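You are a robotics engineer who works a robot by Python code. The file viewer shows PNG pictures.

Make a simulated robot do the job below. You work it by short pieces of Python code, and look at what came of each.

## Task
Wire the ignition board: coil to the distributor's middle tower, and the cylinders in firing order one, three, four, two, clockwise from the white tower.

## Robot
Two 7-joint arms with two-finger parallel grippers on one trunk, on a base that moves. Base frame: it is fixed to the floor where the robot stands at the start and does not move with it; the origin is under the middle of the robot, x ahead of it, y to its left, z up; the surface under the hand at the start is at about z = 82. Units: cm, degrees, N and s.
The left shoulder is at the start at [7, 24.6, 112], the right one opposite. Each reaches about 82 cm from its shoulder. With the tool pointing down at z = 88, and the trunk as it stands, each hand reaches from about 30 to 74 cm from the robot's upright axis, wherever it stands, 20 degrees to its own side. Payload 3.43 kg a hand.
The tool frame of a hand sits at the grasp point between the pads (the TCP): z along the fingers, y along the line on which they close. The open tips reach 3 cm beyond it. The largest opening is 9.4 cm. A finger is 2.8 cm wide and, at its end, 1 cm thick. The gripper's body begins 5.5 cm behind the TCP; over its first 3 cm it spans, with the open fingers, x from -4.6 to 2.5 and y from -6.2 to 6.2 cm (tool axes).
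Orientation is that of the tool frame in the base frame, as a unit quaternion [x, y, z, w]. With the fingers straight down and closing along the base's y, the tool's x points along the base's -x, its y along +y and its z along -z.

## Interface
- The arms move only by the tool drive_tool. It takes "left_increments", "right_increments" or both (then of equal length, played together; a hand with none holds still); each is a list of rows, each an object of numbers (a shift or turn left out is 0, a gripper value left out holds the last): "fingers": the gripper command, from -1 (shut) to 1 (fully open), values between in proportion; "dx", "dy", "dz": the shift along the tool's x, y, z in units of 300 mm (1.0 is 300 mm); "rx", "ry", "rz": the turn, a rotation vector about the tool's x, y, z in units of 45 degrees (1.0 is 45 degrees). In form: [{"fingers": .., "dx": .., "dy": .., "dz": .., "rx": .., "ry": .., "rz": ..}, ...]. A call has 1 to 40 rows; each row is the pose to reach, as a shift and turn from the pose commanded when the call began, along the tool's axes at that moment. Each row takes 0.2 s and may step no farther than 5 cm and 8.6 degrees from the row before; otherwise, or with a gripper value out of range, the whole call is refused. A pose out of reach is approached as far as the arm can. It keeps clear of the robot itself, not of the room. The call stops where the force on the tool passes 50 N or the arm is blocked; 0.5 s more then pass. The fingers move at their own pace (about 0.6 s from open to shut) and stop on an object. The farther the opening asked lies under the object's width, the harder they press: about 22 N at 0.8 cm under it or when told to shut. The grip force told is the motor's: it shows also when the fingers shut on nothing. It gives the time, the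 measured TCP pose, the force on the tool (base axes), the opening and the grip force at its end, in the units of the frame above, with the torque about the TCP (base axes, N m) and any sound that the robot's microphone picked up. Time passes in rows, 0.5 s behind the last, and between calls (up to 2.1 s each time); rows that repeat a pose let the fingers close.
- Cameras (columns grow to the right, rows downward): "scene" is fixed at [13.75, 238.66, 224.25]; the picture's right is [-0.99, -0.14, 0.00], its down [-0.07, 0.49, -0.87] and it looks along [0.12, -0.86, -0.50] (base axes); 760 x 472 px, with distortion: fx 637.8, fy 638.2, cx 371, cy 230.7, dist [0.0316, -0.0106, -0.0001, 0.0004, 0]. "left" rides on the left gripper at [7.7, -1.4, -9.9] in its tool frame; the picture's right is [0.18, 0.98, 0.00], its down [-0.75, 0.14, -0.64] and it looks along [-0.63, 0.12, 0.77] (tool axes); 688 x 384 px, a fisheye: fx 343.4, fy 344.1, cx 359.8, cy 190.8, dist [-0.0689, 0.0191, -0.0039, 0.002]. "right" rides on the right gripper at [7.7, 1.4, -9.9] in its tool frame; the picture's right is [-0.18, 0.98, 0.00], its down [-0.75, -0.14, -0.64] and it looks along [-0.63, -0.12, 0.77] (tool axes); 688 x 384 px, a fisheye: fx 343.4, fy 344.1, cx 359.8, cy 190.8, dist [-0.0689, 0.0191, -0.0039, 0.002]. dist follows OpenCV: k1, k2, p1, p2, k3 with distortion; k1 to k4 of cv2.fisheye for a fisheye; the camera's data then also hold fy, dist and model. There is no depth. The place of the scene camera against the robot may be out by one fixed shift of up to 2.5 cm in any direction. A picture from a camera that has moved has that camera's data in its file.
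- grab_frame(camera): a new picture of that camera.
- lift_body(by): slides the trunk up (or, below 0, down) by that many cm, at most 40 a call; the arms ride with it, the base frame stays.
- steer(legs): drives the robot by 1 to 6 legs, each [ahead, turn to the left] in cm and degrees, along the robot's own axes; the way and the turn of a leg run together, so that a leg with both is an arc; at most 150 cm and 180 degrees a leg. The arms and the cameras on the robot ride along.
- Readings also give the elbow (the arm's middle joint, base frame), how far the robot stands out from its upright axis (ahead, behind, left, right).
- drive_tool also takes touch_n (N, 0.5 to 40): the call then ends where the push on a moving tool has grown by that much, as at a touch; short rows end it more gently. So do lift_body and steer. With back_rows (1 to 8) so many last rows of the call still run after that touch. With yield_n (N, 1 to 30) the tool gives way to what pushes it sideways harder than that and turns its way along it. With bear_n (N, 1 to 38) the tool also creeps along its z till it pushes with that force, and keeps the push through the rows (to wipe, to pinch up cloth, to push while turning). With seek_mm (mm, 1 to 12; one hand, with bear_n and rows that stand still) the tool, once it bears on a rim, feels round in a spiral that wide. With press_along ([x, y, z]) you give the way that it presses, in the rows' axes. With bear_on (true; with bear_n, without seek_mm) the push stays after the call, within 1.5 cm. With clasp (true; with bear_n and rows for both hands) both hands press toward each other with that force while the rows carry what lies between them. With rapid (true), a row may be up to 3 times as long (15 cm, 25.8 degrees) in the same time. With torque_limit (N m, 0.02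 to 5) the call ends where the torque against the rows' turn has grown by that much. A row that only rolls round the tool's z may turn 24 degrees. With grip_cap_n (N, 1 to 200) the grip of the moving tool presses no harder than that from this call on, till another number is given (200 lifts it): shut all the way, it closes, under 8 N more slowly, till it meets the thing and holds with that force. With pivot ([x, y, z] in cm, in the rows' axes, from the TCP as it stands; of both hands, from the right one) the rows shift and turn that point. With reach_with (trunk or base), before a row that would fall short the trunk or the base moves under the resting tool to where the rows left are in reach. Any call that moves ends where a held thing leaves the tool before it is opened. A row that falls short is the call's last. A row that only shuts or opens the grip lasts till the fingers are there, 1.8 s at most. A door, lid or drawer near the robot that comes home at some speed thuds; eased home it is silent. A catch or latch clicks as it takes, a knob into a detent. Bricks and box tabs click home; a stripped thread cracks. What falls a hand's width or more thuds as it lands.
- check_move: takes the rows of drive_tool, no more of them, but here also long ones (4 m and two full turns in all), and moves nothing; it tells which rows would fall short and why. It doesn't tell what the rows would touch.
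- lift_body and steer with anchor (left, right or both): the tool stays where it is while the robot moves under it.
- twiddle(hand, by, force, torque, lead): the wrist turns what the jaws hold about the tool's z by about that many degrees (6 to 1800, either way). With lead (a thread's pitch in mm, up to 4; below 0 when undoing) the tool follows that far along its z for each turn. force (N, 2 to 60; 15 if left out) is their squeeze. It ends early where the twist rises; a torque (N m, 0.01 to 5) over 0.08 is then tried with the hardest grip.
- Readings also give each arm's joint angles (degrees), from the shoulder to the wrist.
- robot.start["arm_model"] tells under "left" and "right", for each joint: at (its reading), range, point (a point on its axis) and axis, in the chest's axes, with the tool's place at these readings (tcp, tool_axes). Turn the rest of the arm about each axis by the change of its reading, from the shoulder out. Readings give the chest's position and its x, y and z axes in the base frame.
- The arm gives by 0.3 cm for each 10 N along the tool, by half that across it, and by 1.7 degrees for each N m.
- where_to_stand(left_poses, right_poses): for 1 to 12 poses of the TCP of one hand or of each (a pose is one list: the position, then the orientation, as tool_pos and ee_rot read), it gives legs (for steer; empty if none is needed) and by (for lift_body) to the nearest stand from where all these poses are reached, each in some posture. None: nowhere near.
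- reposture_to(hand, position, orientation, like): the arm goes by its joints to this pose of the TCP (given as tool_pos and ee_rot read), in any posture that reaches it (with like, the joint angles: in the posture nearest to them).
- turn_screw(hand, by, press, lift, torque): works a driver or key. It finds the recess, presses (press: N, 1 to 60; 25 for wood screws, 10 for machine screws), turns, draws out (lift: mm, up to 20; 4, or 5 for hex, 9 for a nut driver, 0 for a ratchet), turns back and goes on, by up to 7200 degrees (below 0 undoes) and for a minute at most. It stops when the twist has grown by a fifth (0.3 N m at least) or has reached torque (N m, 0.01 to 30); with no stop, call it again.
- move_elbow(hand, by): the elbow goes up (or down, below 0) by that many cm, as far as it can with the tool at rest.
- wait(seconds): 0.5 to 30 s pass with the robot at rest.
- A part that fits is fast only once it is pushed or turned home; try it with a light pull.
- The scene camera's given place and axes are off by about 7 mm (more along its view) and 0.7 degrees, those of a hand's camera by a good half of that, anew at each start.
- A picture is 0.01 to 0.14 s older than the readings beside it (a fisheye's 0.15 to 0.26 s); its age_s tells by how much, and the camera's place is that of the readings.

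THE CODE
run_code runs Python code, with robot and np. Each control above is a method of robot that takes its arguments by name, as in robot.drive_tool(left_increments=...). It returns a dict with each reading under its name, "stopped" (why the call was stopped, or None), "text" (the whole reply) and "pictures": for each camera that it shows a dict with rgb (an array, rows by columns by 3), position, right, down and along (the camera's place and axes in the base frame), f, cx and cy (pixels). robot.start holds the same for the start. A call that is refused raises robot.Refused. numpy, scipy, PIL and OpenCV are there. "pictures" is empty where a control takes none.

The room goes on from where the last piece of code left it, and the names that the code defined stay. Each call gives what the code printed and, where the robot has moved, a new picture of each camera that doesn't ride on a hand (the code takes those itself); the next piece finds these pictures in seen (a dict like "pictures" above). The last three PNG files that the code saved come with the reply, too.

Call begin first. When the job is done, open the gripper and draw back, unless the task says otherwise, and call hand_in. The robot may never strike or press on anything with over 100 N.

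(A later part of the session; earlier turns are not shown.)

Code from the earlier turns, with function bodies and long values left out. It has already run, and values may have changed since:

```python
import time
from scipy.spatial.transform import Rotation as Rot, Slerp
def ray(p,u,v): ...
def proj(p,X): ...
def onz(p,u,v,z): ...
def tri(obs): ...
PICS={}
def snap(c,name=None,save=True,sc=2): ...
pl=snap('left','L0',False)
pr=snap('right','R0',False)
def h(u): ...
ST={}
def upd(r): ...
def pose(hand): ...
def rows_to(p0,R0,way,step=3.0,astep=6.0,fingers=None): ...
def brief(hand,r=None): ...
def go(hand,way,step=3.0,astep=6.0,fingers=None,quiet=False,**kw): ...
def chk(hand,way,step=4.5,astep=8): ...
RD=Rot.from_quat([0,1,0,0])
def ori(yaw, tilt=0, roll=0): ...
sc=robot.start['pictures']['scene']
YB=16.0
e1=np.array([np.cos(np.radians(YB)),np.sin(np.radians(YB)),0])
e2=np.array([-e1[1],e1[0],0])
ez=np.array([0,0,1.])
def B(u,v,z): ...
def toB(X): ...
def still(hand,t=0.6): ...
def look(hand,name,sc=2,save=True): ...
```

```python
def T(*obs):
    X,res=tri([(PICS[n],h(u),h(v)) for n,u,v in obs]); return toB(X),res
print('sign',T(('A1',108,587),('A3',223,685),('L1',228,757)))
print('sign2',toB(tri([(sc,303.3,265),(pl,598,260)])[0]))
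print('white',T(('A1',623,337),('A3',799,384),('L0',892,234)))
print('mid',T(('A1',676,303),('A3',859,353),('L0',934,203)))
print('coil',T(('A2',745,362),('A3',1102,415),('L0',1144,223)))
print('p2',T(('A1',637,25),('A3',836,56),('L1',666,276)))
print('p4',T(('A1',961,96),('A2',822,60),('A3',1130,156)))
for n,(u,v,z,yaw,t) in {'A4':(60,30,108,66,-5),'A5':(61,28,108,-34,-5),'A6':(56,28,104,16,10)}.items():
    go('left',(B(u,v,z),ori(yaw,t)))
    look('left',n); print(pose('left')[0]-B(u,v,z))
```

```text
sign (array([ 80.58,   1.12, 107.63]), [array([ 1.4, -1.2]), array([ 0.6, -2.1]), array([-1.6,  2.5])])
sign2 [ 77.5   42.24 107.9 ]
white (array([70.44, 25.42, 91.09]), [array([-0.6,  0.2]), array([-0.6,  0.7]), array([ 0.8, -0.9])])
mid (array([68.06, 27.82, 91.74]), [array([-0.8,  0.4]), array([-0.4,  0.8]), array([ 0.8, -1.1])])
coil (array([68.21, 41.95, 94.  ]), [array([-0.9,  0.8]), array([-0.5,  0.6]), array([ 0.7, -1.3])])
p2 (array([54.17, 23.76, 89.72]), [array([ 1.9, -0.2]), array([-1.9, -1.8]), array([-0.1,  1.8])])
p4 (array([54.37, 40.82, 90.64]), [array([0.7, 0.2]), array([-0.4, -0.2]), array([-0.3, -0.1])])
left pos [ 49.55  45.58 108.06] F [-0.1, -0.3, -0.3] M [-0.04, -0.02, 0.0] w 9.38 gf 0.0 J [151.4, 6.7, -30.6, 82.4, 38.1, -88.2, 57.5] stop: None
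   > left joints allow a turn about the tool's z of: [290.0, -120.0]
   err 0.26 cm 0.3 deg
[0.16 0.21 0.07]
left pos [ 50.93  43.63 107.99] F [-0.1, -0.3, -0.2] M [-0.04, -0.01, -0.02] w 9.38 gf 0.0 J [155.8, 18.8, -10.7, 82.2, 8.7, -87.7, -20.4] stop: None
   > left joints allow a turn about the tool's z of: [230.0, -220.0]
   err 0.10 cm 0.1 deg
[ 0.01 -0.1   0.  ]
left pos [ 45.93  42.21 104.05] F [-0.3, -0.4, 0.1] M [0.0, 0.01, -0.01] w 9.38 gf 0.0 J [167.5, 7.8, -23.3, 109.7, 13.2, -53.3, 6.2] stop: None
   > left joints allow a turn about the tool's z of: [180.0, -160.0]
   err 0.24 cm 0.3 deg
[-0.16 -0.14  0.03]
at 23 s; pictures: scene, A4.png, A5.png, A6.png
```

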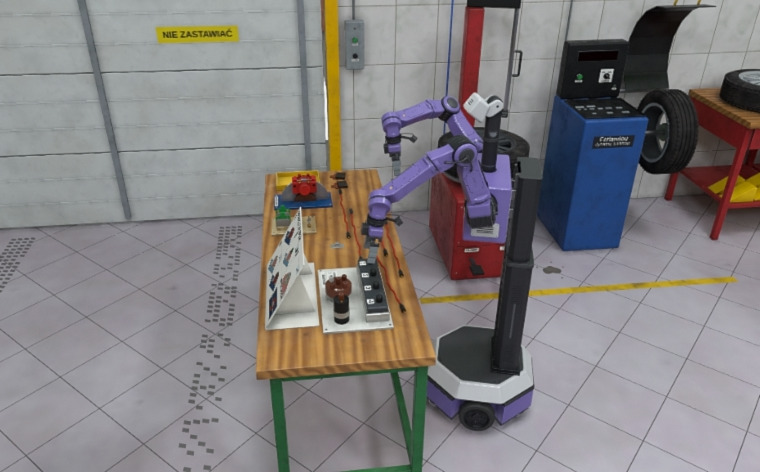

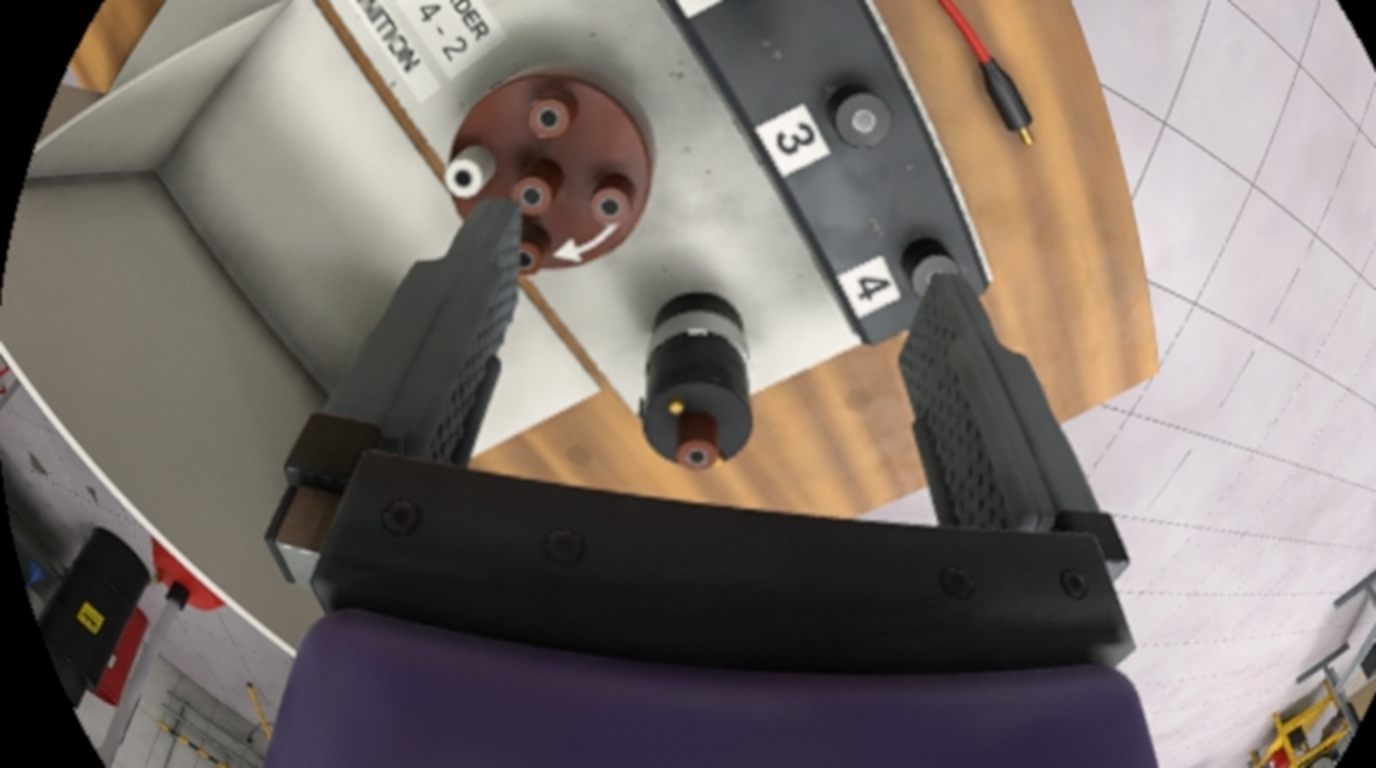

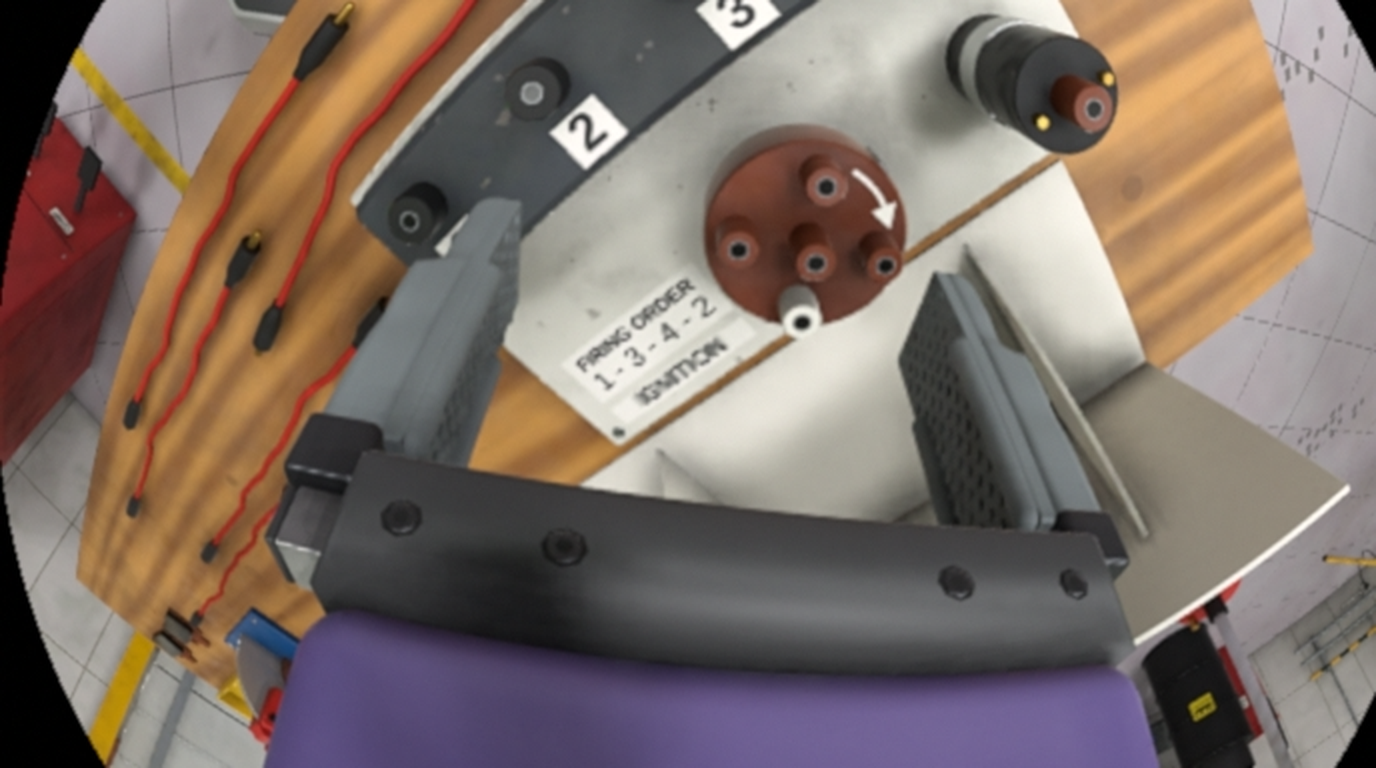

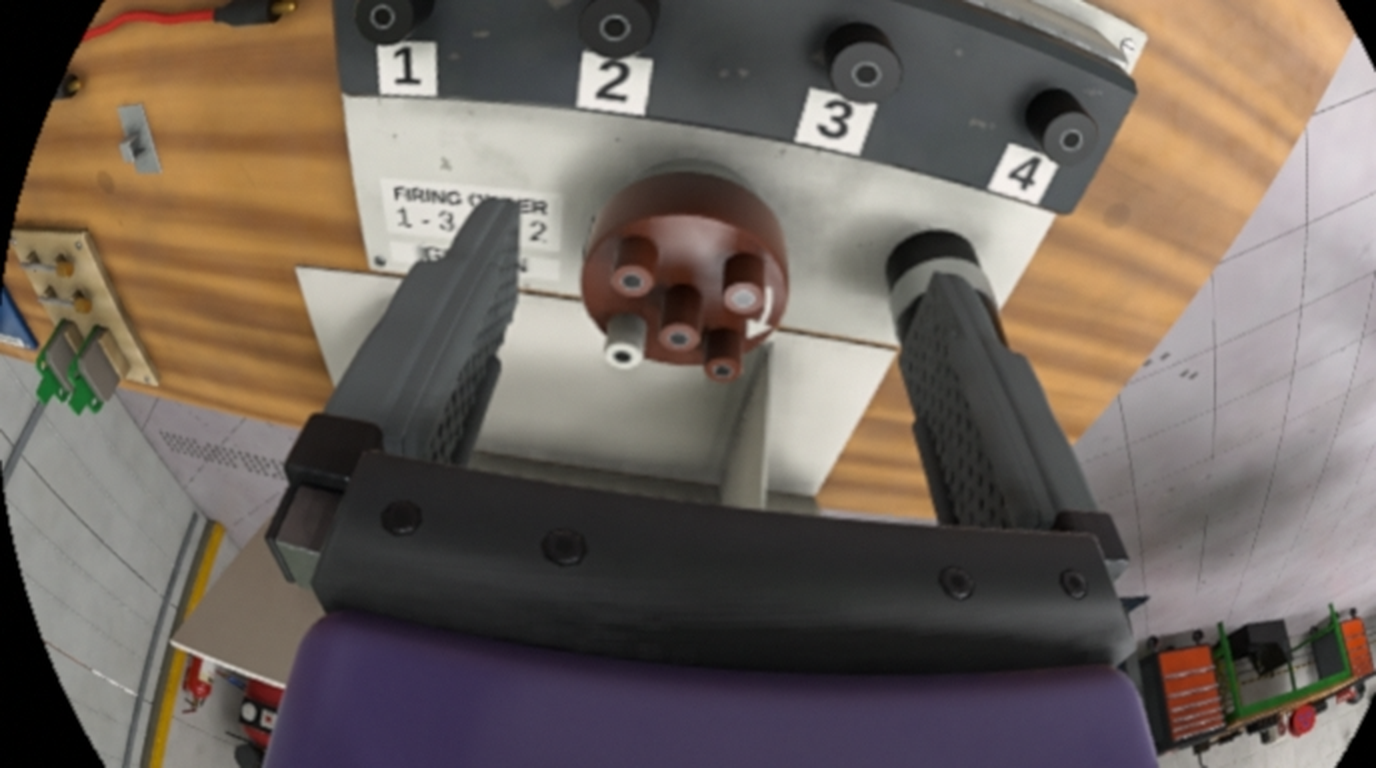

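```python
from scipy.optimize import least_squares
PICS['L0']['tp']=np.array(robot.start['left_tool_pos']);PICS['L0']['tR']=Rot.from_quat(robot.start['left_ee_rot'])
OBS={
'W':{'L0':(892,234),'A1':(623,337),'A3':(799,384),'A4':(463,178),'A5':(802,322),'A6':(622,356)},
'M':{'L0':(934,203),'A1':(676,303),'A3':(859,353),'A4':(531,196),'A5':(816,263),'A6':(678,338)},
'D3':{'L0':(894,163),'A1':(636,247),'A2':(433,190),'A3':(821,295),'A4':(549,118),'A5':(738,250),'A6':(632,281)},
'D4':{'L0':(971,163),'A1':(730,262),'A4':(610,206),'A5':(826,187),'A6':(743,298)},
'D2':{'L0':(964,233),'A1':(713,350),'A3':(886,398),'A5':(885,265),'A6':(722,370)},
'C':{'L0':(1144,223),'A2':(745,362),'A3':(1102,415),'A4':(697,457),'A5':(1094,108)},
'P1':{'A1':(474,12),'A3':(647,20),'A5':(409,220),'A6':(382,16)},
'P2':{'A1':(637,25),'A3':(836,56),'A5':(532,93),'A6':(614,27)},
'P3':{'A1':(807,54),'A3':(1002,105),'A4':(864,121),'A6':(866,74)},
'P4':{'A1':(961,96),'A2':(822,60),'A3':(1130,156),'A6':(1071,139)},
'scr':{'L0':(644,242),'A2':(248,231),'A5':(618,432),'A6':(379,261)},
'sg':{'A1':(108,587),'A3':(223,685),'A6':(172,643)},
'sg2':{'L0':(1197,520),'A5':(1349,488)},
'sb':{'L0':(555,273),'A1':(306,331),'A2':(180,236),'A6':(296,267)},
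'sb2':{'L0':(1063,242),'A1':(866,409),'A2':(700,401),'A5':(1059,160),'A6':(896,350)},
'g1':{'L0':(1110,213),'A1':(901,346),'A2':(702,337),'A3':(1062,397),'A4':(676,407),'A5':(1043,122)},
}
def camT(p):
    R=p['tR']; return R.inv().apply(p['position']-p['tp']), R.inv().as_matrix()@np.array([p['right'],p['down'],p['along']]).T
for n in ['L0','A1','A2','A4']: print(camT(PICS[n])[0], camT(PICS[n])[1].ravel())
NOM={'left':(np.mean([camT(PICS[n])[0] for n in ['L0','A1','A2','A3','A4','A5','A6']],0),Rot.from_matrix([camT(PICS[n])[1] for n in ['L0','A1','A2','A3','A4','A5','A6']]).mean())}
def mk(p,hand,he,dv=np.zeros(6)):
    q=dict(p); t,Rc=NOM[hand]
    R=Rot.from_rotvec(np.radians(dv[3:]))*p['tR']
    q['position']=p['tp']+dv[:3]+R.apply(t+he[:3])
    M=(R*Rot.from_rotvec(np.radians(he[3:6]))*Rc).as_matrix()
    q['right'],q['down'],q['along']=M.T
    return q
def bundle(OBS,hand='left',sp=0.05,sa=0.1):
    names=list(OBS);views=sorted({v for o in OBS.values() for v in o})
    X0=[tri([(PICS[v],h(a),h(b)) for v,(a,b) in OBS[n].items()])[0] for n in names]
    def f(x):
        he=x[:6];X=x[6:6+3*len(names)].reshape(-1,3);dv=x[6+3*len(names):].reshape(-1,6)
        cams={v:mk(PICS[v],hand,he,dv[i]) for i,v in enumerate(views)}
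        r=[]
        for i,n in enumerate(names):
            for v,(a,b) in OBS[n].items(): r+=list((proj(cams[v],X[i])-[h(a),h(b)])/0.4)
        r+=list(he[:3]/0.3)+list(he[3:]/0.4)+list((dv[:,:3]/sp).ravel())+list((dv[:,3:]/sa).ravel())
        return np.array(r)
    x0=np.r_[np.zeros(6),np.ravel(X0),np.zeros(6*len(views))]
    s=least_squares(f,x0,loss='soft_l1')
    cov=np.linalg.inv(s.jac.T@s.jac);sd=np.sqrt(np.diag(cov))
    x=s.x;nob=sum(len(o) for o in OBS.values())*2
    print('rms px',np.sqrt(np.mean(s.fun[:nob]**2))*0.4,'he',x[:6],'sd',sd[:6])
    X=x[6:6+3*len(names)].reshape(-1,3)
    for i,n in enumerate(names): print(n,X[i],toB(X[i]),sd[6+3*i:9+3*i])
    for v,d in zip(views,x[6+3*len(names):].reshape(-1,6)): print(v,d)
    return x[:6],dict(zip(names,X))
HE={}
HE['left'],PT=bundle(OBS)
```

```text
[  7.64  -1.6  -10.03] [ 0.18 -0.75 -0.63  0.98  0.14  0.12 -0.   -0.64  0.77]
[ 7.7  -1.39 -9.96] [ 0.18 -0.75 -0.63  0.98  0.14  0.12  0.   -0.64  0.77]
[ 7.78 -1.37 -9.92] [ 0.19 -0.75 -0.63  0.98  0.14  0.12 -0.   -0.64  0.77]
[ 7.88 -1.56 -9.93] [ 0.18 -0.75 -0.63  0.98  0.14  0.12 -0.   -0.64  0.77]
rms px 0.20625600201221023 he [ 0.25 -0.09 -0.37 -0.18  0.09  0.07] sd [0.12 0.11 0.18 0.13 0.18 0.19]
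W [60.51 43.86 91.4 ] [70.26 25.48 91.4 ] [0.1  0.11 0.17]
M [57.57 45.51 92.02] [67.89 27.88 92.02] [0.1  0.1  0.17]
D3 [55.91 42.56 91.43] [65.47 25.5  91.43] [0.09 0.1  0.16]
D4 [54.6  47.15 91.46] [65.48 30.27 91.46] [0.1  0.1  0.17]
D2 [59.25 48.46 91.35] [70.31 30.25 91.35] [0.1  0.11 0.17]
C [53.78 58.87 94.72] [67.92 41.77 94.72] [0.12 0.12 0.19]
P1 [47.88 29.68 91.58] [54.21 15.33 91.58] [0.09 0.1  0.17]
P2 [45.62 37.77 91.59] [54.26 23.74 91.59] [0.09 0.09 0.17]
P3 [43.32 45.86 91.68] [54.28 32.14 91.68] [0.1  0.09 0.18]
P4 [41.02 54.   91.58] [54.31 40.6  91.58] [0.11 0.1  0.17]
scr [68.35 28.97 83.25] [73.69  9.   83.25] [0.16 0.14 0.23]
sg [ 76.8   23.23 108.27] [ 80.23   1.16 108.27] [0.21 0.18 0.2 ]
sg2 [ 65.41  63.38 108.38] [ 80.35  42.9  108.38] [0.24 0.23 0.21]
sb [72.74 22.15 82.29] [76.03  1.24 82.29] [0.21 0.19 0.29]
sb2 [61.38 62.15 82.26] [76.13 42.82 82.26] [0.15 0.16 0.24]
g1 [54.37 57.02 93.08] [67.98 39.83 93.08] [0.11 0.12 0.19]
A1 [ 0.04  0.1  -0.    0.09 -0.04 -0.02]
A2 [-0.02  0.01  0.    0.03  0.    0.05]
A3 [ 0.01 -0.01 -0.02  0.    0.01 -0.04]
A4 [ 0.01 -0.2  -0.   -0.07 -0.01 -0.01]
A5 [-0.08 -0.03  0.03  0.    0.    0.02]
A6 [-0.    0.01  0.01 -0.01 -0.04  0.01]
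L0 [ 0.02  0.02 -0.01 -0.02  0.04 -0.04]
at 23 s; pictures: none, as the robot has not moved
```

```python
for n in ['L0','A1','A2','A3','A4','A5','A6']:
    p=PICS[n];t,M=camT(p);print(n,t,np.degrees((Rot.from_matrix(M)*NOM['left'][1].inv()).as_rotvec()))
for n in ['L0','A1','A2','A3','A4','A5','A6']:
    p=PICS[n];p['tp_r'],p['tR_r']=p['tp'],p['tR']
NOM['left']=(np.array([7.7,-1.4,-9.9]),NOM['left'][1])
def frompic(p,hand):
    t,Rc=NOM[hand]
    R=Rot.from_matrix(np.array([p['right'],p['down'],p['along']]).T)*Rc.inv()
    return p['position']-R.apply(t),R
for n in ['L0','A1','A2','A3','A4','A5','A6']:
    p=PICS[n];p['tp'],p['tR']=frompic(p,'left');print(n,p['tp'],p['tp_r'])
he2,PT2=bundle(OBS)
a=snap('left',save=False);b=snap('left',save=False);print(a['position'],b['position'],PICS['A6']['position'])
still('left');print(pose('left')[0],snap('left',save=False)['position'])
```

```text
L0 [  7.64  -1.6  -10.03] [-0.1  -0.01  0.06]
A1 [ 7.7  -1.39 -9.96] [ 0.06 -0.1   0.04]
A2 [ 7.78 -1.37 -9.92] [-0.02 -0.03 -0.01]
A3 [ 7.69 -1.59 -9.95] [ 0.01  0.04 -0.08]
A4 [ 7.88 -1.56 -9.93] [-0.09  0.03  0.  ]
A5 [  7.64  -1.61 -10.02] [ 0.07  0.07 -0.09]
A6 [ 7.69 -1.48 -9.96] [0.09 0.   0.08]
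L0 [ 51.98  31.35 117.72] [ 51.92  31.54 117.59]
A1 [ 52.96  44.19 113.16] [ 52.92  44.19 113.1 ]
A2 [ 49.33  53.53 110.09] [ 49.4   53.52 110.05]
A3 [ 54.28  35.26 110.02] [ 54.22  35.43 109.98]
A4 [ 49.63  45.36 108.12] [ 49.57  45.59 108.07]
A5 [ 50.86  43.43 108.11] [ 50.93  43.63 108.  ]
A6 [ 45.98  42.11 104.08] [ 45.95  42.21 104.03]
rms px 0.20923305751997084 he [ 0.38 -0.18 -0.61 -0.17  0.14 -0.03] sd [0.1  0.08 0.18 0.13 0.18 0.18]
W [60.53 43.8  91.43] [70.26 25.42 91.43] [0.08 0.07 0.17]
M [57.57 45.46 92.06] [67.87 27.83 92.06] [0.07 0.07 0.17]
D3 [55.9  42.48 91.46] [65.44 25.43 91.46] [0.06 0.06 0.16]
D4 [54.57 47.1  91.49] [65.44 30.23 91.49] [0.07 0.07 0.17]
D2 [59.26 48.43 91.37] [70.31 30.22 91.37] [0.08 0.08 0.17]
C [53.73 58.93 94.75] [67.89 41.84 94.75] [0.09 0.1  0.19]
P1 [47.84 29.49 91.63] [54.11 15.16 91.63] [0.07 0.08 0.17]
P2 [45.54 37.64 91.65] [54.15 23.63 91.65] [0.06 0.06 0.17]
P3 [43.21 45.78 91.72] [54.16 32.1  91.72] [0.06 0.06 0.17]
P4 [40.88 53.99 91.61] [54.17 40.63 91.61] [0.08 0.08 0.17]
scr [68.46 28.8  83.2 ] [73.75  8.82 83.2 ] [0.14 0.11 0.23]
sg [ 76.96  23.07 108.43] [ 80.34   0.97 108.43] [0.19 0.16 0.2 ]
sg2 [ 65.46  63.48 108.54] [ 80.42  42.98 108.54] [0.22 0.21 0.21]
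sb [72.89 21.93 82.24] [76.11  0.99 82.24] [0.2  0.18 0.29]
sb2 [61.39 62.25 82.16] [76.17 42.91 82.16] [0.12 0.13 0.24]
g1 [54.32 57.06 93.1 ] [67.95 39.88 93.1 ] [0.08 0.09 0.18]
A1 [ 0.01  0.02 -0.    0.05  0.02 -0.01]
A2 [ 0.02 -0.02  0.01 -0.02 -0.04  0.04]
A3 [ 0.01 -0.   -0.01 -0.01 -0.01 -0.1 ]
A4 [-0.01 -0.01  0.01 -0.02  0.01  0.01]
A5 [-0.02  0.    0.    0.03 -0.04 -0.02]
A6 [-0.01  0.01  0.    0.02 -0.    0.08]
L0 [ 0.01 -0.   -0.01 -0.11  0.04 -0.01]
[ 37.42  38.22 112.5 ] [ 37.42  38.22 112.5 ] [ 37.42  38.22 112.5 ]
[ 45.95  42.21 104.03] [ 37.42  38.22 112.51]
at 24 s; pictures: scene
```

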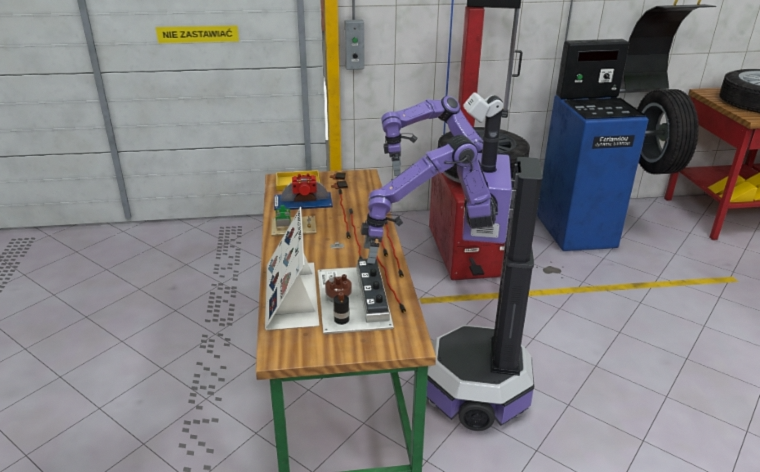

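```python
HE['left'],PT=he2,PT2
NOM['right']=(np.array([7.7,1.4,-9.9]),Rot.from_matrix(Rot.from_quat(robot.start['right_ee_rot']).inv().as_matrix()@np.array([pr['right'],pr['down'],pr['along']]).T))
HE['right']=np.zeros(6)
SAMP={'left':[camT({**PICS[n],'tp':PICS[n]['tp_r'],'tR':PICS[n]['tR_r']}) for n in ['L0','A1','A2','A3','A4','A5','A6']],'right':[]}
def look(hand,name,sc=2,save=True,w=0.6):
    if w: still(hand,w)
    p=snap(hand,name,save,sc); p['hand']=hand; p['tp_r'],p['tR_r']=pose(hand)
    SAMP[hand].append(camT({**p,'tp':p['tp_r'],'tR':p['tR_r']}))
    p['tp'],p['tR']=frompic(p,hand); return p
for n in ['L0','L1','L2','A1','A2','A3','A4','A5','A6']:
    PICS[n]['hand']='left';PICS[n]['tp'],PICS[n]['tR']=frompic(PICS[n],'left')
for n in ['R0','R1']:
    PICS[n]['hand']='right';PICS[n]['tp'],PICS[n]['tR']=frompic(PICS[n],'right')
def cam(n): p=PICS[n]; return mk(p,p['hand'],HE[p['hand']])
def T(*obs):
    X,res=tri([(cam(n),h(u),h(v)) for n,u,v in obs]); return toB(X),res
def Z(n,u,v,z=82.9): return toB(onz(cam(n),h(u),h(v),z))
print('a+',T(('L1',603,49),('L2',916,145)),T(('L1',516,43),('L2',835,125)))
print('b+',T(('L1',362,93),('L2',656,152)),T(('L1',296,94),('L2',568,142)))
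print('c+',T(('L1',941,157),('L2',1155,260),('A4',1030,143)),T(('L1',861,147),('L2',1104,250),('A4',985,60)))
print('d+',T(('L1',401,253),('L2',698,328),('A3',481,57)),T(('L1',331,246),('L2',612,316),('A3',392,54)))
for n,pts in {'a':[(240,76),(296,73),(835,125),(916,145)],'b':[(108,131),(143,128),(568,142),(656,152)],'c':[(590,212),(1104,250),(1155,260)],'d':[(135,261),(170,264),(612,316),(698,328)],'e':[(23,283),(46,285),(326,324)]}.items():
    print(n,[Z('L2',*q) for q in pts])
print('edge',Z('L2',1300,253,82),Z('L2',700,35,82),Z('L2',100,50,82))
go('left',(B(50,10,104),ori(16,-15)),quiet=True)
go('left',(B(50,4,96),ori(16,-15)))
look('left','B1',sc=2)
```

```text
a+ (array([41.27, 17.26, 82.16]), [array([-0.6,  1.9]), array([ 0.6, -1.8])]) (array([41.33, 11.44, 82.23]), [array([-0.4,  1.5]), array([ 0.5, -1.5])])
b+ (array([45.23,  0.37, 81.91]), [array([-0.4,  1.5]), array([ 0.5, -1.6])]) (array([45.3 , -5.36, 82.25]), [array([-0.4,  1.5]), array([ 0.5, -1.7])])
c+ (array([44.1 , 40.79, 81.99]), [array([-0.4,  2.4]), array([ 0.3, -1.6]), array([ 0.5, -0.3])]) (array([44.79, 35.  , 81.8 ]), [array([-0.8,  2.1]), array([-0.1, -1.3]), array([1.3, 0.5])])
d+ (array([56.45,  4.96, 81.91]), [array([-0.5,  2. ]), array([ 0.2, -1.6]), array([ 0.4, -0.5])]) (array([56.41, -0.9 , 82.24]), [array([-0.8,  2. ]), array([-0.1, -1.5]), array([ 1. , -0.8])])
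a [array([ 41.61, -32.12,  82.9 ]), array([ 41.61, -26.55,  82.9 ]), array([41.59, 11.26, 82.9 ]), array([41.59, 16.95, 82.9 ])]
b [array([ 45.28, -48.59,  82.9 ]), array([ 45.26, -43.32,  82.9 ]), array([45.51, -5.29, 82.9 ]), array([45.43,  0.36, 82.9 ])]
c [array([49.83, -3.19, 82.9 ]), array([44.98, 34.24, 82.9 ]), array([44.38, 39.99, 82.9 ])]
d [array([ 56.55, -43.86,  82.9 ]), array([ 56.52, -38.96,  82.9 ]), array([56.44, -0.83, 82.9 ]), array([56.41,  4.89, 82.9 ])]
e [array([ 59.9 , -65.17,  82.9 ]), array([ 59.77, -59.98,  82.9 ]), array([ 59.75, -22.11,  82.9 ])]
edge [37.94 62.63 82.  ] [37.24  1.76 82.  ] [ 37.68 -52.53  82.  ]
left pos [46.99 17.81 96.19] F [0.4, 0.5, 0.4] M [-0.01, 0.03, 0.01] w 9.38 gf 0.1 J [147.9, -9.0, 2.1, 99.3, 34.4, -74.1, 34.8] stop: None
   > left joints allow a turn about the tool's z of: [310.0, -30.0]
   err 0.27 cm 0.2 deg
at 28 s; pictures: scene, B1.png
```

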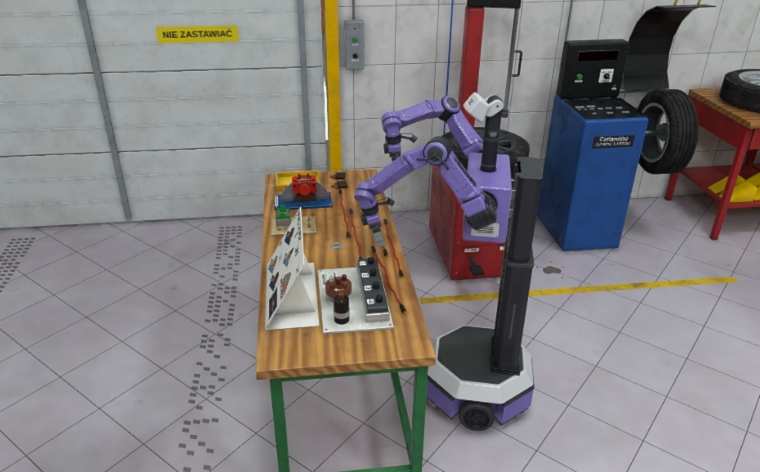

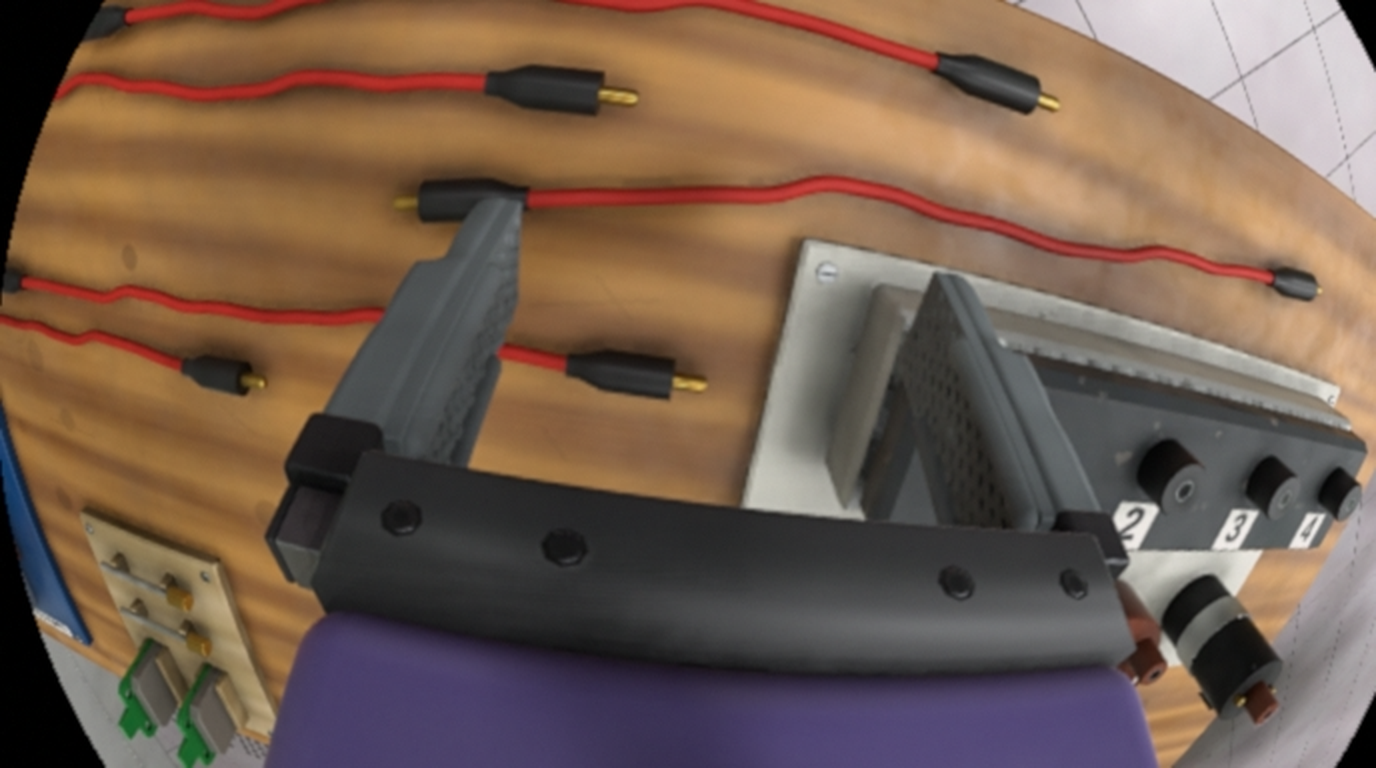

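```python
AM=robot.start['arm_model']
def fk(hand,q,chest=None,full=False):
    m=AM[hand];R=np.eye(3);t=np.zeros(3);pts=[]
    for i in range(7):
        a=np.array(m['axis'][i]);a=a/np.linalg.norm(a);p=np.array(m['point'][i])
        pts.append(R@p+t)
        Ri=Rot.from_rotvec(a*np.radians(q[i]-m['at'][i])).as_matrix()
        t=t+R@(p-Ri@p);R=R@Ri
    cp=np.array(ST['chest position']) if chest is None else chest
    CA=np.array(ST['chest axes']).T
    P=cp+CA@(R@np.array(m['tcp'])+t);RR=Rot.from_matrix(CA@R@np.array(m['tool_axes']).T)
    if full: return P,RR,[cp+CA@x for x in pts]
    return P,RR
def ik(hand,P,R,q0,chest=None,w=0.002):
    lo,hi=np.array(AM[hand]['range']).T;q0=np.clip(np.array(q0,float),lo+2.1,hi-2.1)
    def f(q):
        p,r=fk(hand,q,chest);return np.r_[p-P,np.degrees((R.inv()*r).as_rotvec())*0.3,(q-q0)*w]
    s=least_squares(f,q0,bounds=(lo+2,hi-2),max_nfev=60)
    return s.x,np.linalg.norm(s.fun[:6])
def iks(hand,P,R,n=16,chest=None):
    lo,hi=np.array(AM[hand]['range']).T;out=[];rng=np.random.default_rng(0)
    for i in range(n):
        q0=rng.uniform(lo,hi);q0[:4]=np.array([130,25,0,80])+rng.normal(0,25,4)
        q,e=ik(hand,P,R,q0,chest)
        if e<0.2: out.append(q)
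    return out
print(fk('left',ST['left_joint angles'])[0],pose('left')[0])
def bo(head,tilt,roll=0): return ori(head+YB,tilt,roll)
t0=time.time()
for nm,P,R in [('pick c+',B(44.6,36,85),bo(-90,-45)),('pick d+',B(56.4,0,85),bo(-90,-45)),('pick -',B(56,-2,85),bo(90,-45)),('M180',B(66.5,27.8,95.5),bo(0,45)),('W270',B(70.3,24,95),bo(90,45)),('D2 125',B(69.5,31.5,95),bo(-55,45)),('P',B(53,25,95),bo(0,45))]:
    print(nm)
    for q in iks('left',P,R,8)[:5]: print('   ',q.round(0),toB(fk('left',q,full=True)[2][3]).round(0))
print(time.time()-t0)
print('clip',T(('A1',192,148),('A3',255,143),('A6',131,105)),T(('A1',190,219),('A3',255,224),('A6',149,172)))
```

```text
[46.77 17.79 96.07] [46.97 17.65 96.26]
pick c+
    [143.  51.  -0. 126.  47.  96. 134.] [ 32.  40. 125.]
    [141.  33.  -6. 126.  64.  76. 145.] [ 34.  32. 129.]
    [113.  83.  41. 126.   3. 137.  99.] [ 27.  48. 112.]
    [135.   3. -16. 126. -62. -44.  -6.] [ 35.  18. 130.]
    [128.  80.  24. 126.  10. 131. 105.] [ 28.  47. 114.]
pick d+
    [110. -21.   9.  59. 114. 100. 114.] [ 36.   4. 118.]
    [ 81.   9.  81.  59.  -3. 162.  83.] [ 41.  15. 107.]
    [110. -21.   9.  59. 114. 100. 114.] [ 36.   4. 118.]
    [101.  -3.  40.  59.  71. 119. 115.] [ 40.  11. 115.]
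    [ 108.  -15.   18.   59.  -12. -105.    1.] [ 37.   6. 118.]
pick -
    [112.  41.  37.  97.  -4. -28. 102.] [ 40.  33. 118.]
    [ 91.  53.  68.  97. 116.  39. -66.] [ 38.  37. 111.]
    [ 121.   28.   20.   97. -157.   31. -123.] [ 40.  27. 123.]
    [125.  17.  10.  97.  64. -39.  60.] [ 39.  23. 125.]
M180
    [141.  -3. -30. 111. -64.  27.  59.] [ 33.  16. 133.]
    [ 155.   30.  -13.  111. -138.  -14.  124.] [ 30.  33. 133.]
W270
    [  98.   32.   66.   55.   22.  133. -104.] [ 42.  27. 114.]
    [115.  16.  19.  55.  80. 103. -88.] [ 41.  21. 121.]
    [116.   7.   2.  55. -22. -94. 148.] [ 40.  18. 122.]
    [  72.  -21. -121.   55. -140.  107. -138.] [ 37.   7. 105.]
    [113.  20.  28.  55.  69. 109. -90.] [ 41.  23. 120.]
D2 125
    [143.  61.   4.  77. 162.  51.  85.] [ 31.  43. 122.]
    [ 125.   17.  -40.   77. -125.   81.   37.] [ 39.  25. 126.]
    [143.  61.   4.  77. 162.  51.  85.] [ 31.  43. 122.]
    [143.  63.   7.  77. 157.  51.  88.] [ 31.  44. 121.]
    [ 137.   34.  -23.   77. -147.   62.   53.] [ 35.  33. 127.]
P
    [152. -18. -28. 141. -49.  41.  40.] [ 26.  10. 135.]
    [151. -21. -29. 141. -51.  43.  44.] [ 26.   9. 135.]
6.728788375854492
clip (array([ 62.57, -11.86,  81.81]), [array([0.1, 0. ]), array([-0.,  0.]), array([-0.1, -0. ])]) (array([ 68.24, -11.61,  82.03]), [array([ 0.1, -0.1]), array([-0.7, -0.6]), array([0.6, 0.4])])
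at 28 s; pictures: none, as the robot has not moved
```

```python
go('left',[(B(50,4,108),bo(0,-10)),(B(50,15,108),bo(0,0))],quiet=True)
P,R=B(50,-20,106),bo(90,35)
for q in iks('right',P,R,16): print(q.round(0),toB(fk('right',q,full=True)[2][3]).round(0))
print(ST['right_joint angles'])
```

```text
[137.  15.  32.  81. 162.  77.  67.] [ 18. -37. 131.]
[ 145.  -20.   -7.   81. -154.   97.   31.] [ 20. -21. 133.]
[137.  15.  32.  81. 162.  77.  67.] [ 18. -37. 131.]
[137.  15.  32.  81. 162.  77.  67.] [ 18. -37. 131.]
[ 146.  -11.    2.   81. -162.   90.   39.] [ 19. -25. 134.]
[124.  28.  57.  81. 133.  81.  83.] [ 19. -43. 125.]
[125.  27.  54.  81. 136.  80.  82.] [ 19. -42. 126.]
[137.  15.  32.  81. 162.  77.  67.] [ 18. -37. 131.]
[120.  30.  62.  81. 127.  82.  85.] [ 19. -44. 124.]
[124.  28.  57.  81.  -2. -81. -51.] [ 19. -43. 125.]
[127.  26.  51.  81.   4. -79. -55.] [ 19. -42. 127.]
[136.  17.  35.  81. 158.  77.  70.] [ 18. -38. 130.]
[145. -21.  -8.  81.  87. -98. -90.] [ 20. -21. 132.]
[129.  25.  49.  81.   6. -78. -57.] [ 19. -41. 127.]
[145. -21.  -8.  81.  87. -98. -90.] [ 20. -21. 132.]
[140.5, 35.2, 61.2, 99.2, 95.9, 117.1, -172.6]
at 30 s; pictures: scene
```

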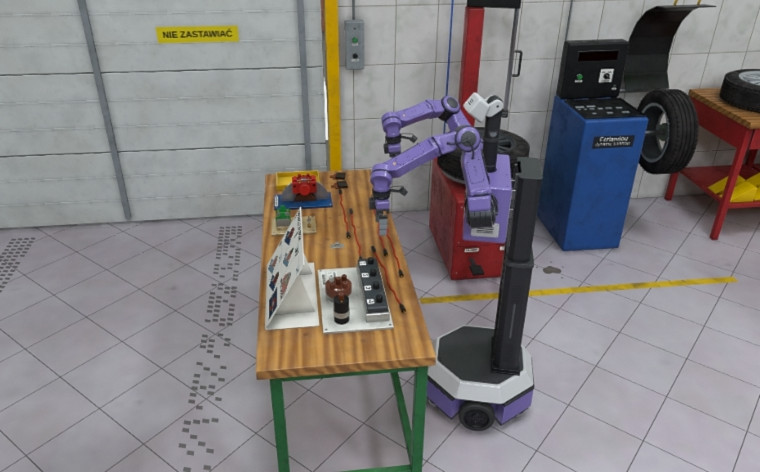

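```python
def repo(hand,P,R,like=None):
    kw=dict(hand=hand,position=[float(x) for x in P],orientation=[float(x) for x in R.as_quat()])
    if like is not None: kw['like']=[float(x) for x in like]
    r=upd(robot.reposture_to(**kw));brief(hand,r);return r
def grip(hand,w=None,f=None,n=2,**kw):
    if f is None: f=w/9.4*2-1
    r=upd(robot.drive_tool(**{hand+'_increments':[{'fingers':float(f)}]*n},**kw));brief(hand,r);return r
repo('right',B(50,-22,112),bo(90,35),[127,26,51,81,4,-79,-55])
grip('left',1.6)
go('right',(B(52,-6,108),bo(90,55)))
look('right','G1');look('left','G1l',w=0)
```

```text
right pos [ 54.2   -7.28 111.83] F [0.4, 0.2, -0.7] M [0.01, -0.01, 0.01] w 9.36 gf 0.0 J [133.2, 25.0, 48.7, 76.0, 12.5, -88.8, -52.4] stop: None
left pos [ 44.16  28.36 107.87] F [0.0, 0.0, 0.0] M [0.02, -0.01, -0.01] w 1.64 gf 0.0 J [169.7, -16.2, -15.7, 111.4, 41.4, -75.8, 14.8] stop: None
   > left joints allow a turn about the tool's z of: [180.0, -10.0]
right pos [ 51.38   8.5  108.23] F [-1.0, -0.2, -0.1] M [0.0, 0.0, 0.03] w 9.36 gf 0.0 J [119.7, 15.8, 59.1, 77.3, 17.1, -64.9, -63.0] stop: None
   > right joints allow a turn about the tool's z of: [250.0, -160.0]
   err 0.35 cm 0.1 deg
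at 38 s; pictures: scene, G1.png, G1l.png
```

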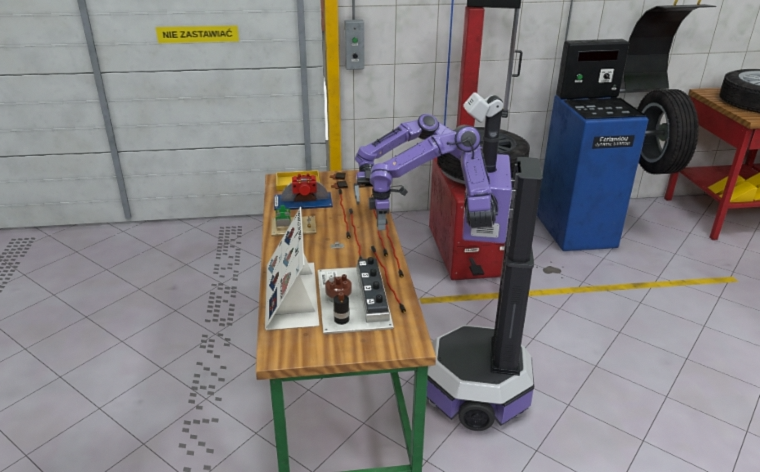

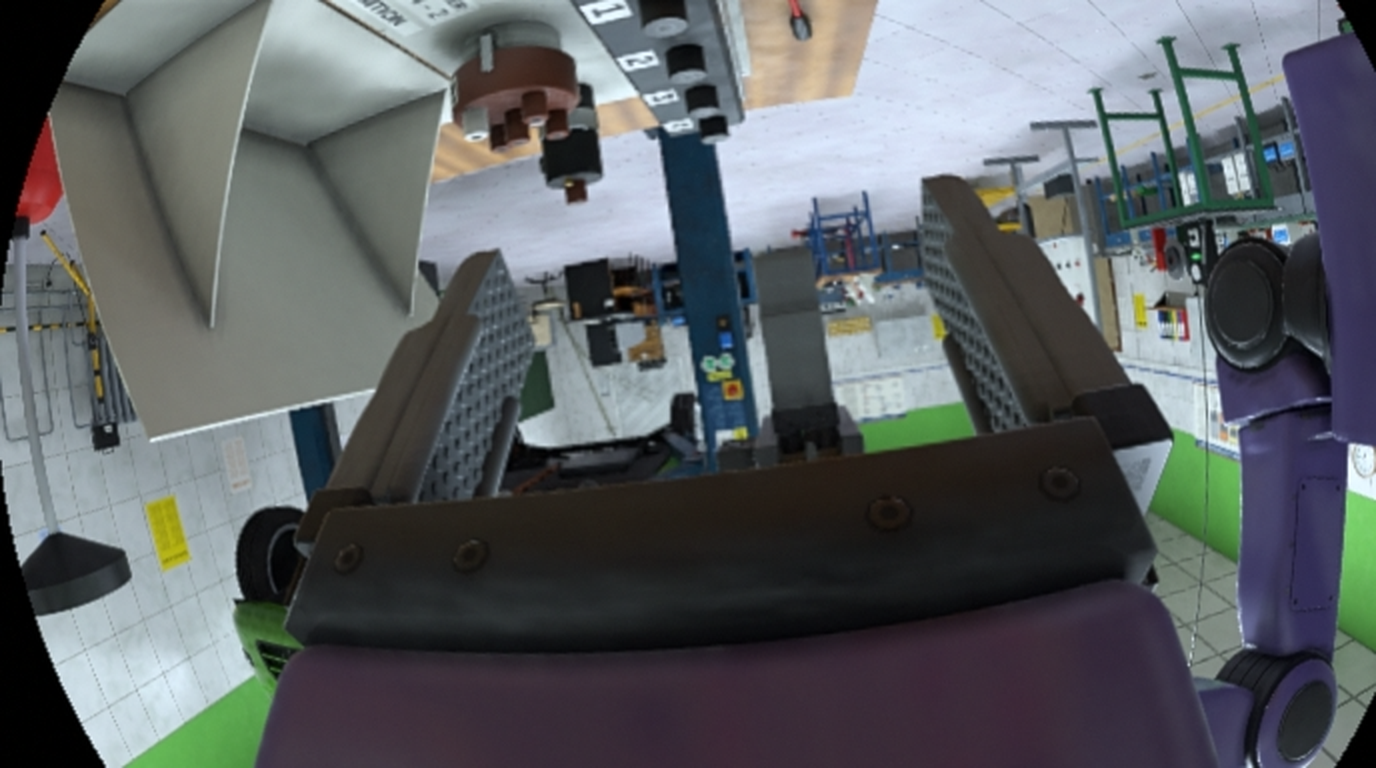

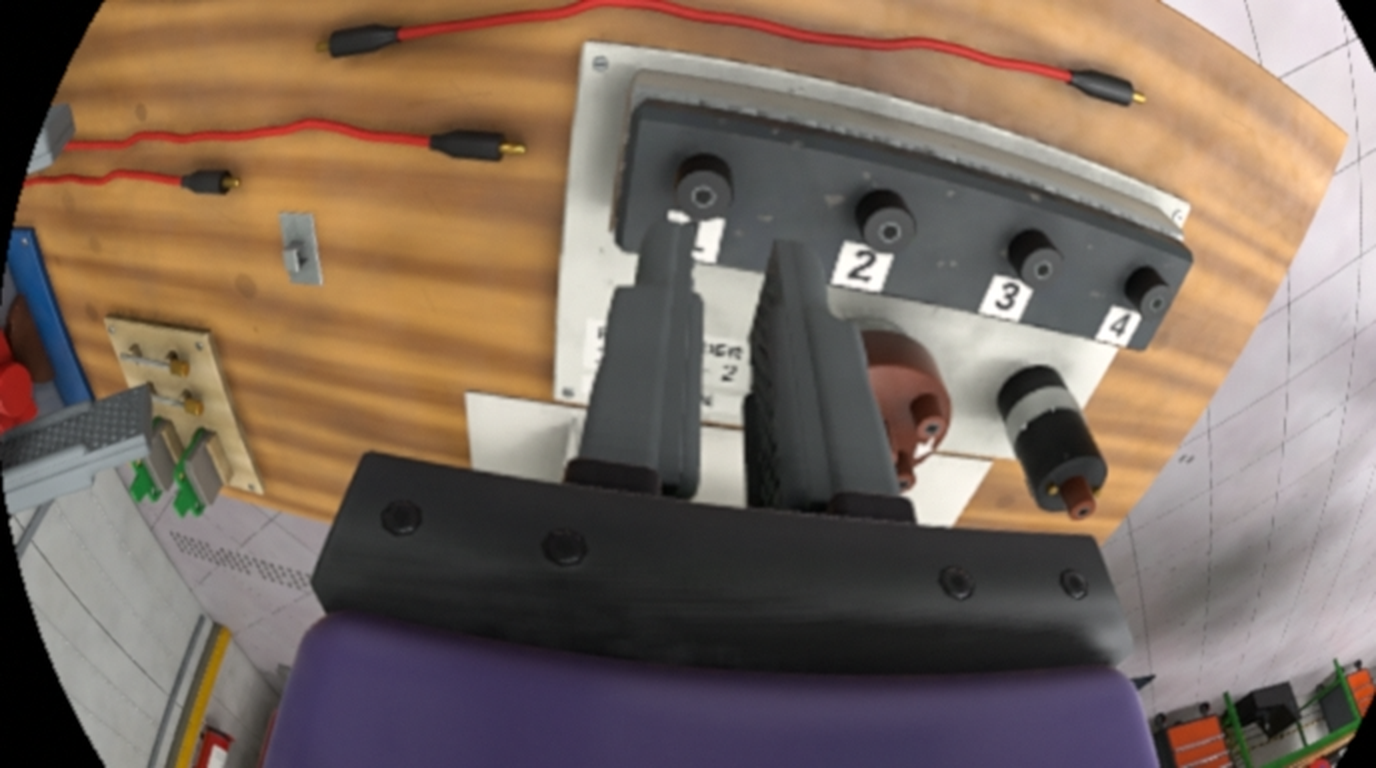

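```python
go('right',(B(46,-10,122),bo(90,72)))
look('right','G2')
def onplane(c,u,v,P0,n):
    d=ray(c,u,v);return c['position']+d*((P0-c['position'])@n)/(d@n)
tp,tR=PICS['G1l']['tp'],PICS['G1l']['tR']
for q in [(755,253),(812,247),(762,318),(817,311),(773,411),(835,403)]:
    print(q,tR.inv().apply(onplane(cam('G1'),h(q[0]),h(q[1]),tp+tR.apply([0,-1.8,0]),tR.apply([0,1,0]))-tp))
```

```text
right pos [ 47.35   3.02 121.95] F [-0.2, -0.8, -0.9] M [-0.03, 0.01, 0.02] w 9.36 gf 0.0 J [125.9, 32.9, 67.9, 88.1, 26.9, -69.0, -59.3] stop: None
   > right joints allow a turn about the tool's z of: [250.0, -160.0]
   err 0.38 cm 0.3 deg
(755, 253) [-1.43 -1.8   3.83]
(812, 247) [ 1.24 -1.8   3.71]
(762, 318) [-1.57 -1.8   0.79]
(817, 311) [ 1.   -1.8   0.74]
(773, 411) [-1.71 -1.8  -3.56]
(835, 403) [ 1.22 -1.8  -3.6 ]
at 40 s; pictures: scene, G2.png
```

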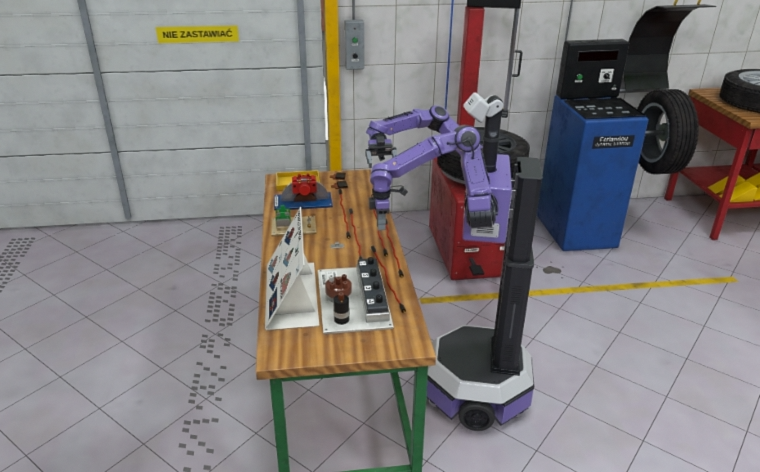

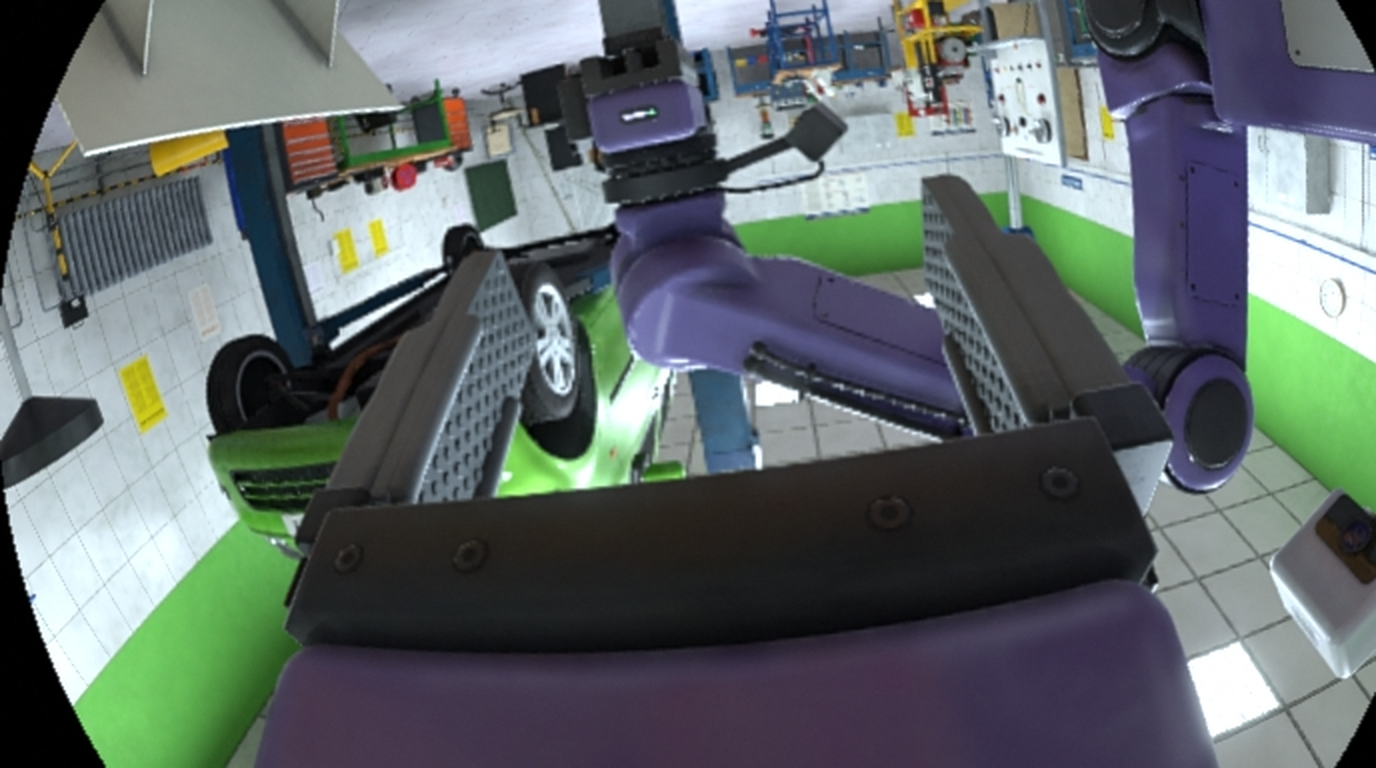

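```python
for q,y in [((820,101),-1.4),((848,127),-1.4),((815,162),-1.4),((784,141),-1.4),((558,82),-3),((567,140),-3),((603,190),0),((727,170),0),((612,270),0),((640,360),0),((700,368),0)]:
    print(q,tR.inv().apply(onplane(cam('G2'),h(q[0]),h(q[1]),tp+tR.apply([0,y,0]),tR.apply([0,1,0]))-tp))
go('left',(B(45,42,112),bo(0,0)),quiet=True)
for n,(u,v,z,hd,t) in {'C1':(52,4,108,70,20),'C2':(52,8,106,30,15),'C3':(46,10,103,55,32)}.items():
    go('right',(B(u,v,z),bo(hd,t)))
    look('right',n)
```

```text
(820, 101) [ 8.56 -1.4  -9.04]
(848, 127) [  9.78  -1.4  -10.59]
(815, 162) [  7.78  -1.4  -12.22]
(784, 141) [  6.37  -1.4  -10.89]
(558, 82) [-4.24 -3.   -5.59]
(567, 140) [-4.35 -3.   -8.71]
(603, 190) [ -3.74  -0.   -11.87]
(727, 170) [  3.14  -0.   -12.05]
(612, 270) [ -4.18  -0.   -16.43]
(640, 360) [ -3.72  -0.   -21.97]
(700, 368) [ -0.34  -0.   -23.  ]
right pos [ 48.79  18.25 108.13] F [-0.1, -0.1, -0.5] M [-0.02, 0.01, 0.01] w 9.36 gf 0.0 J [125.2, -10.1, 66.6, 61.7, -14.4, -78.1, -4.5] stop: None
   > right joints allow a turn about the tool's z of: [80.0, -190.0]
   err 0.18 cm 0.4 deg
right pos [ 47.69  21.87 106.  ] F [0.6, 0.4, 0.7] M [-0.01, -0.01, 0.02] w 9.36 gf 0.0 J [118.0, -19.6, 76.4, 54.3, -35.3, -88.9, 51.2] stop: None
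   > right joints allow a turn about the tool's z of: [20.0, -240.0]
   err 0.18 cm 0.4 deg
right pos [ 41.47  22.25 102.81] F [-0.1, 0.1, 0.2] M [-0.02, 0.0, 0.0] w 9.36 gf 0.2 J [113.4, -2.8, 80.7, 87.8, -61.1, -59.1, 36.3] stop: None
   > right joints allow a turn about the tool's z of: [160.0, -220.0]
   err 0.19 cm 0.2 deg
at 53 s; pictures: scene, C1.png, C2.png, C3.png
```

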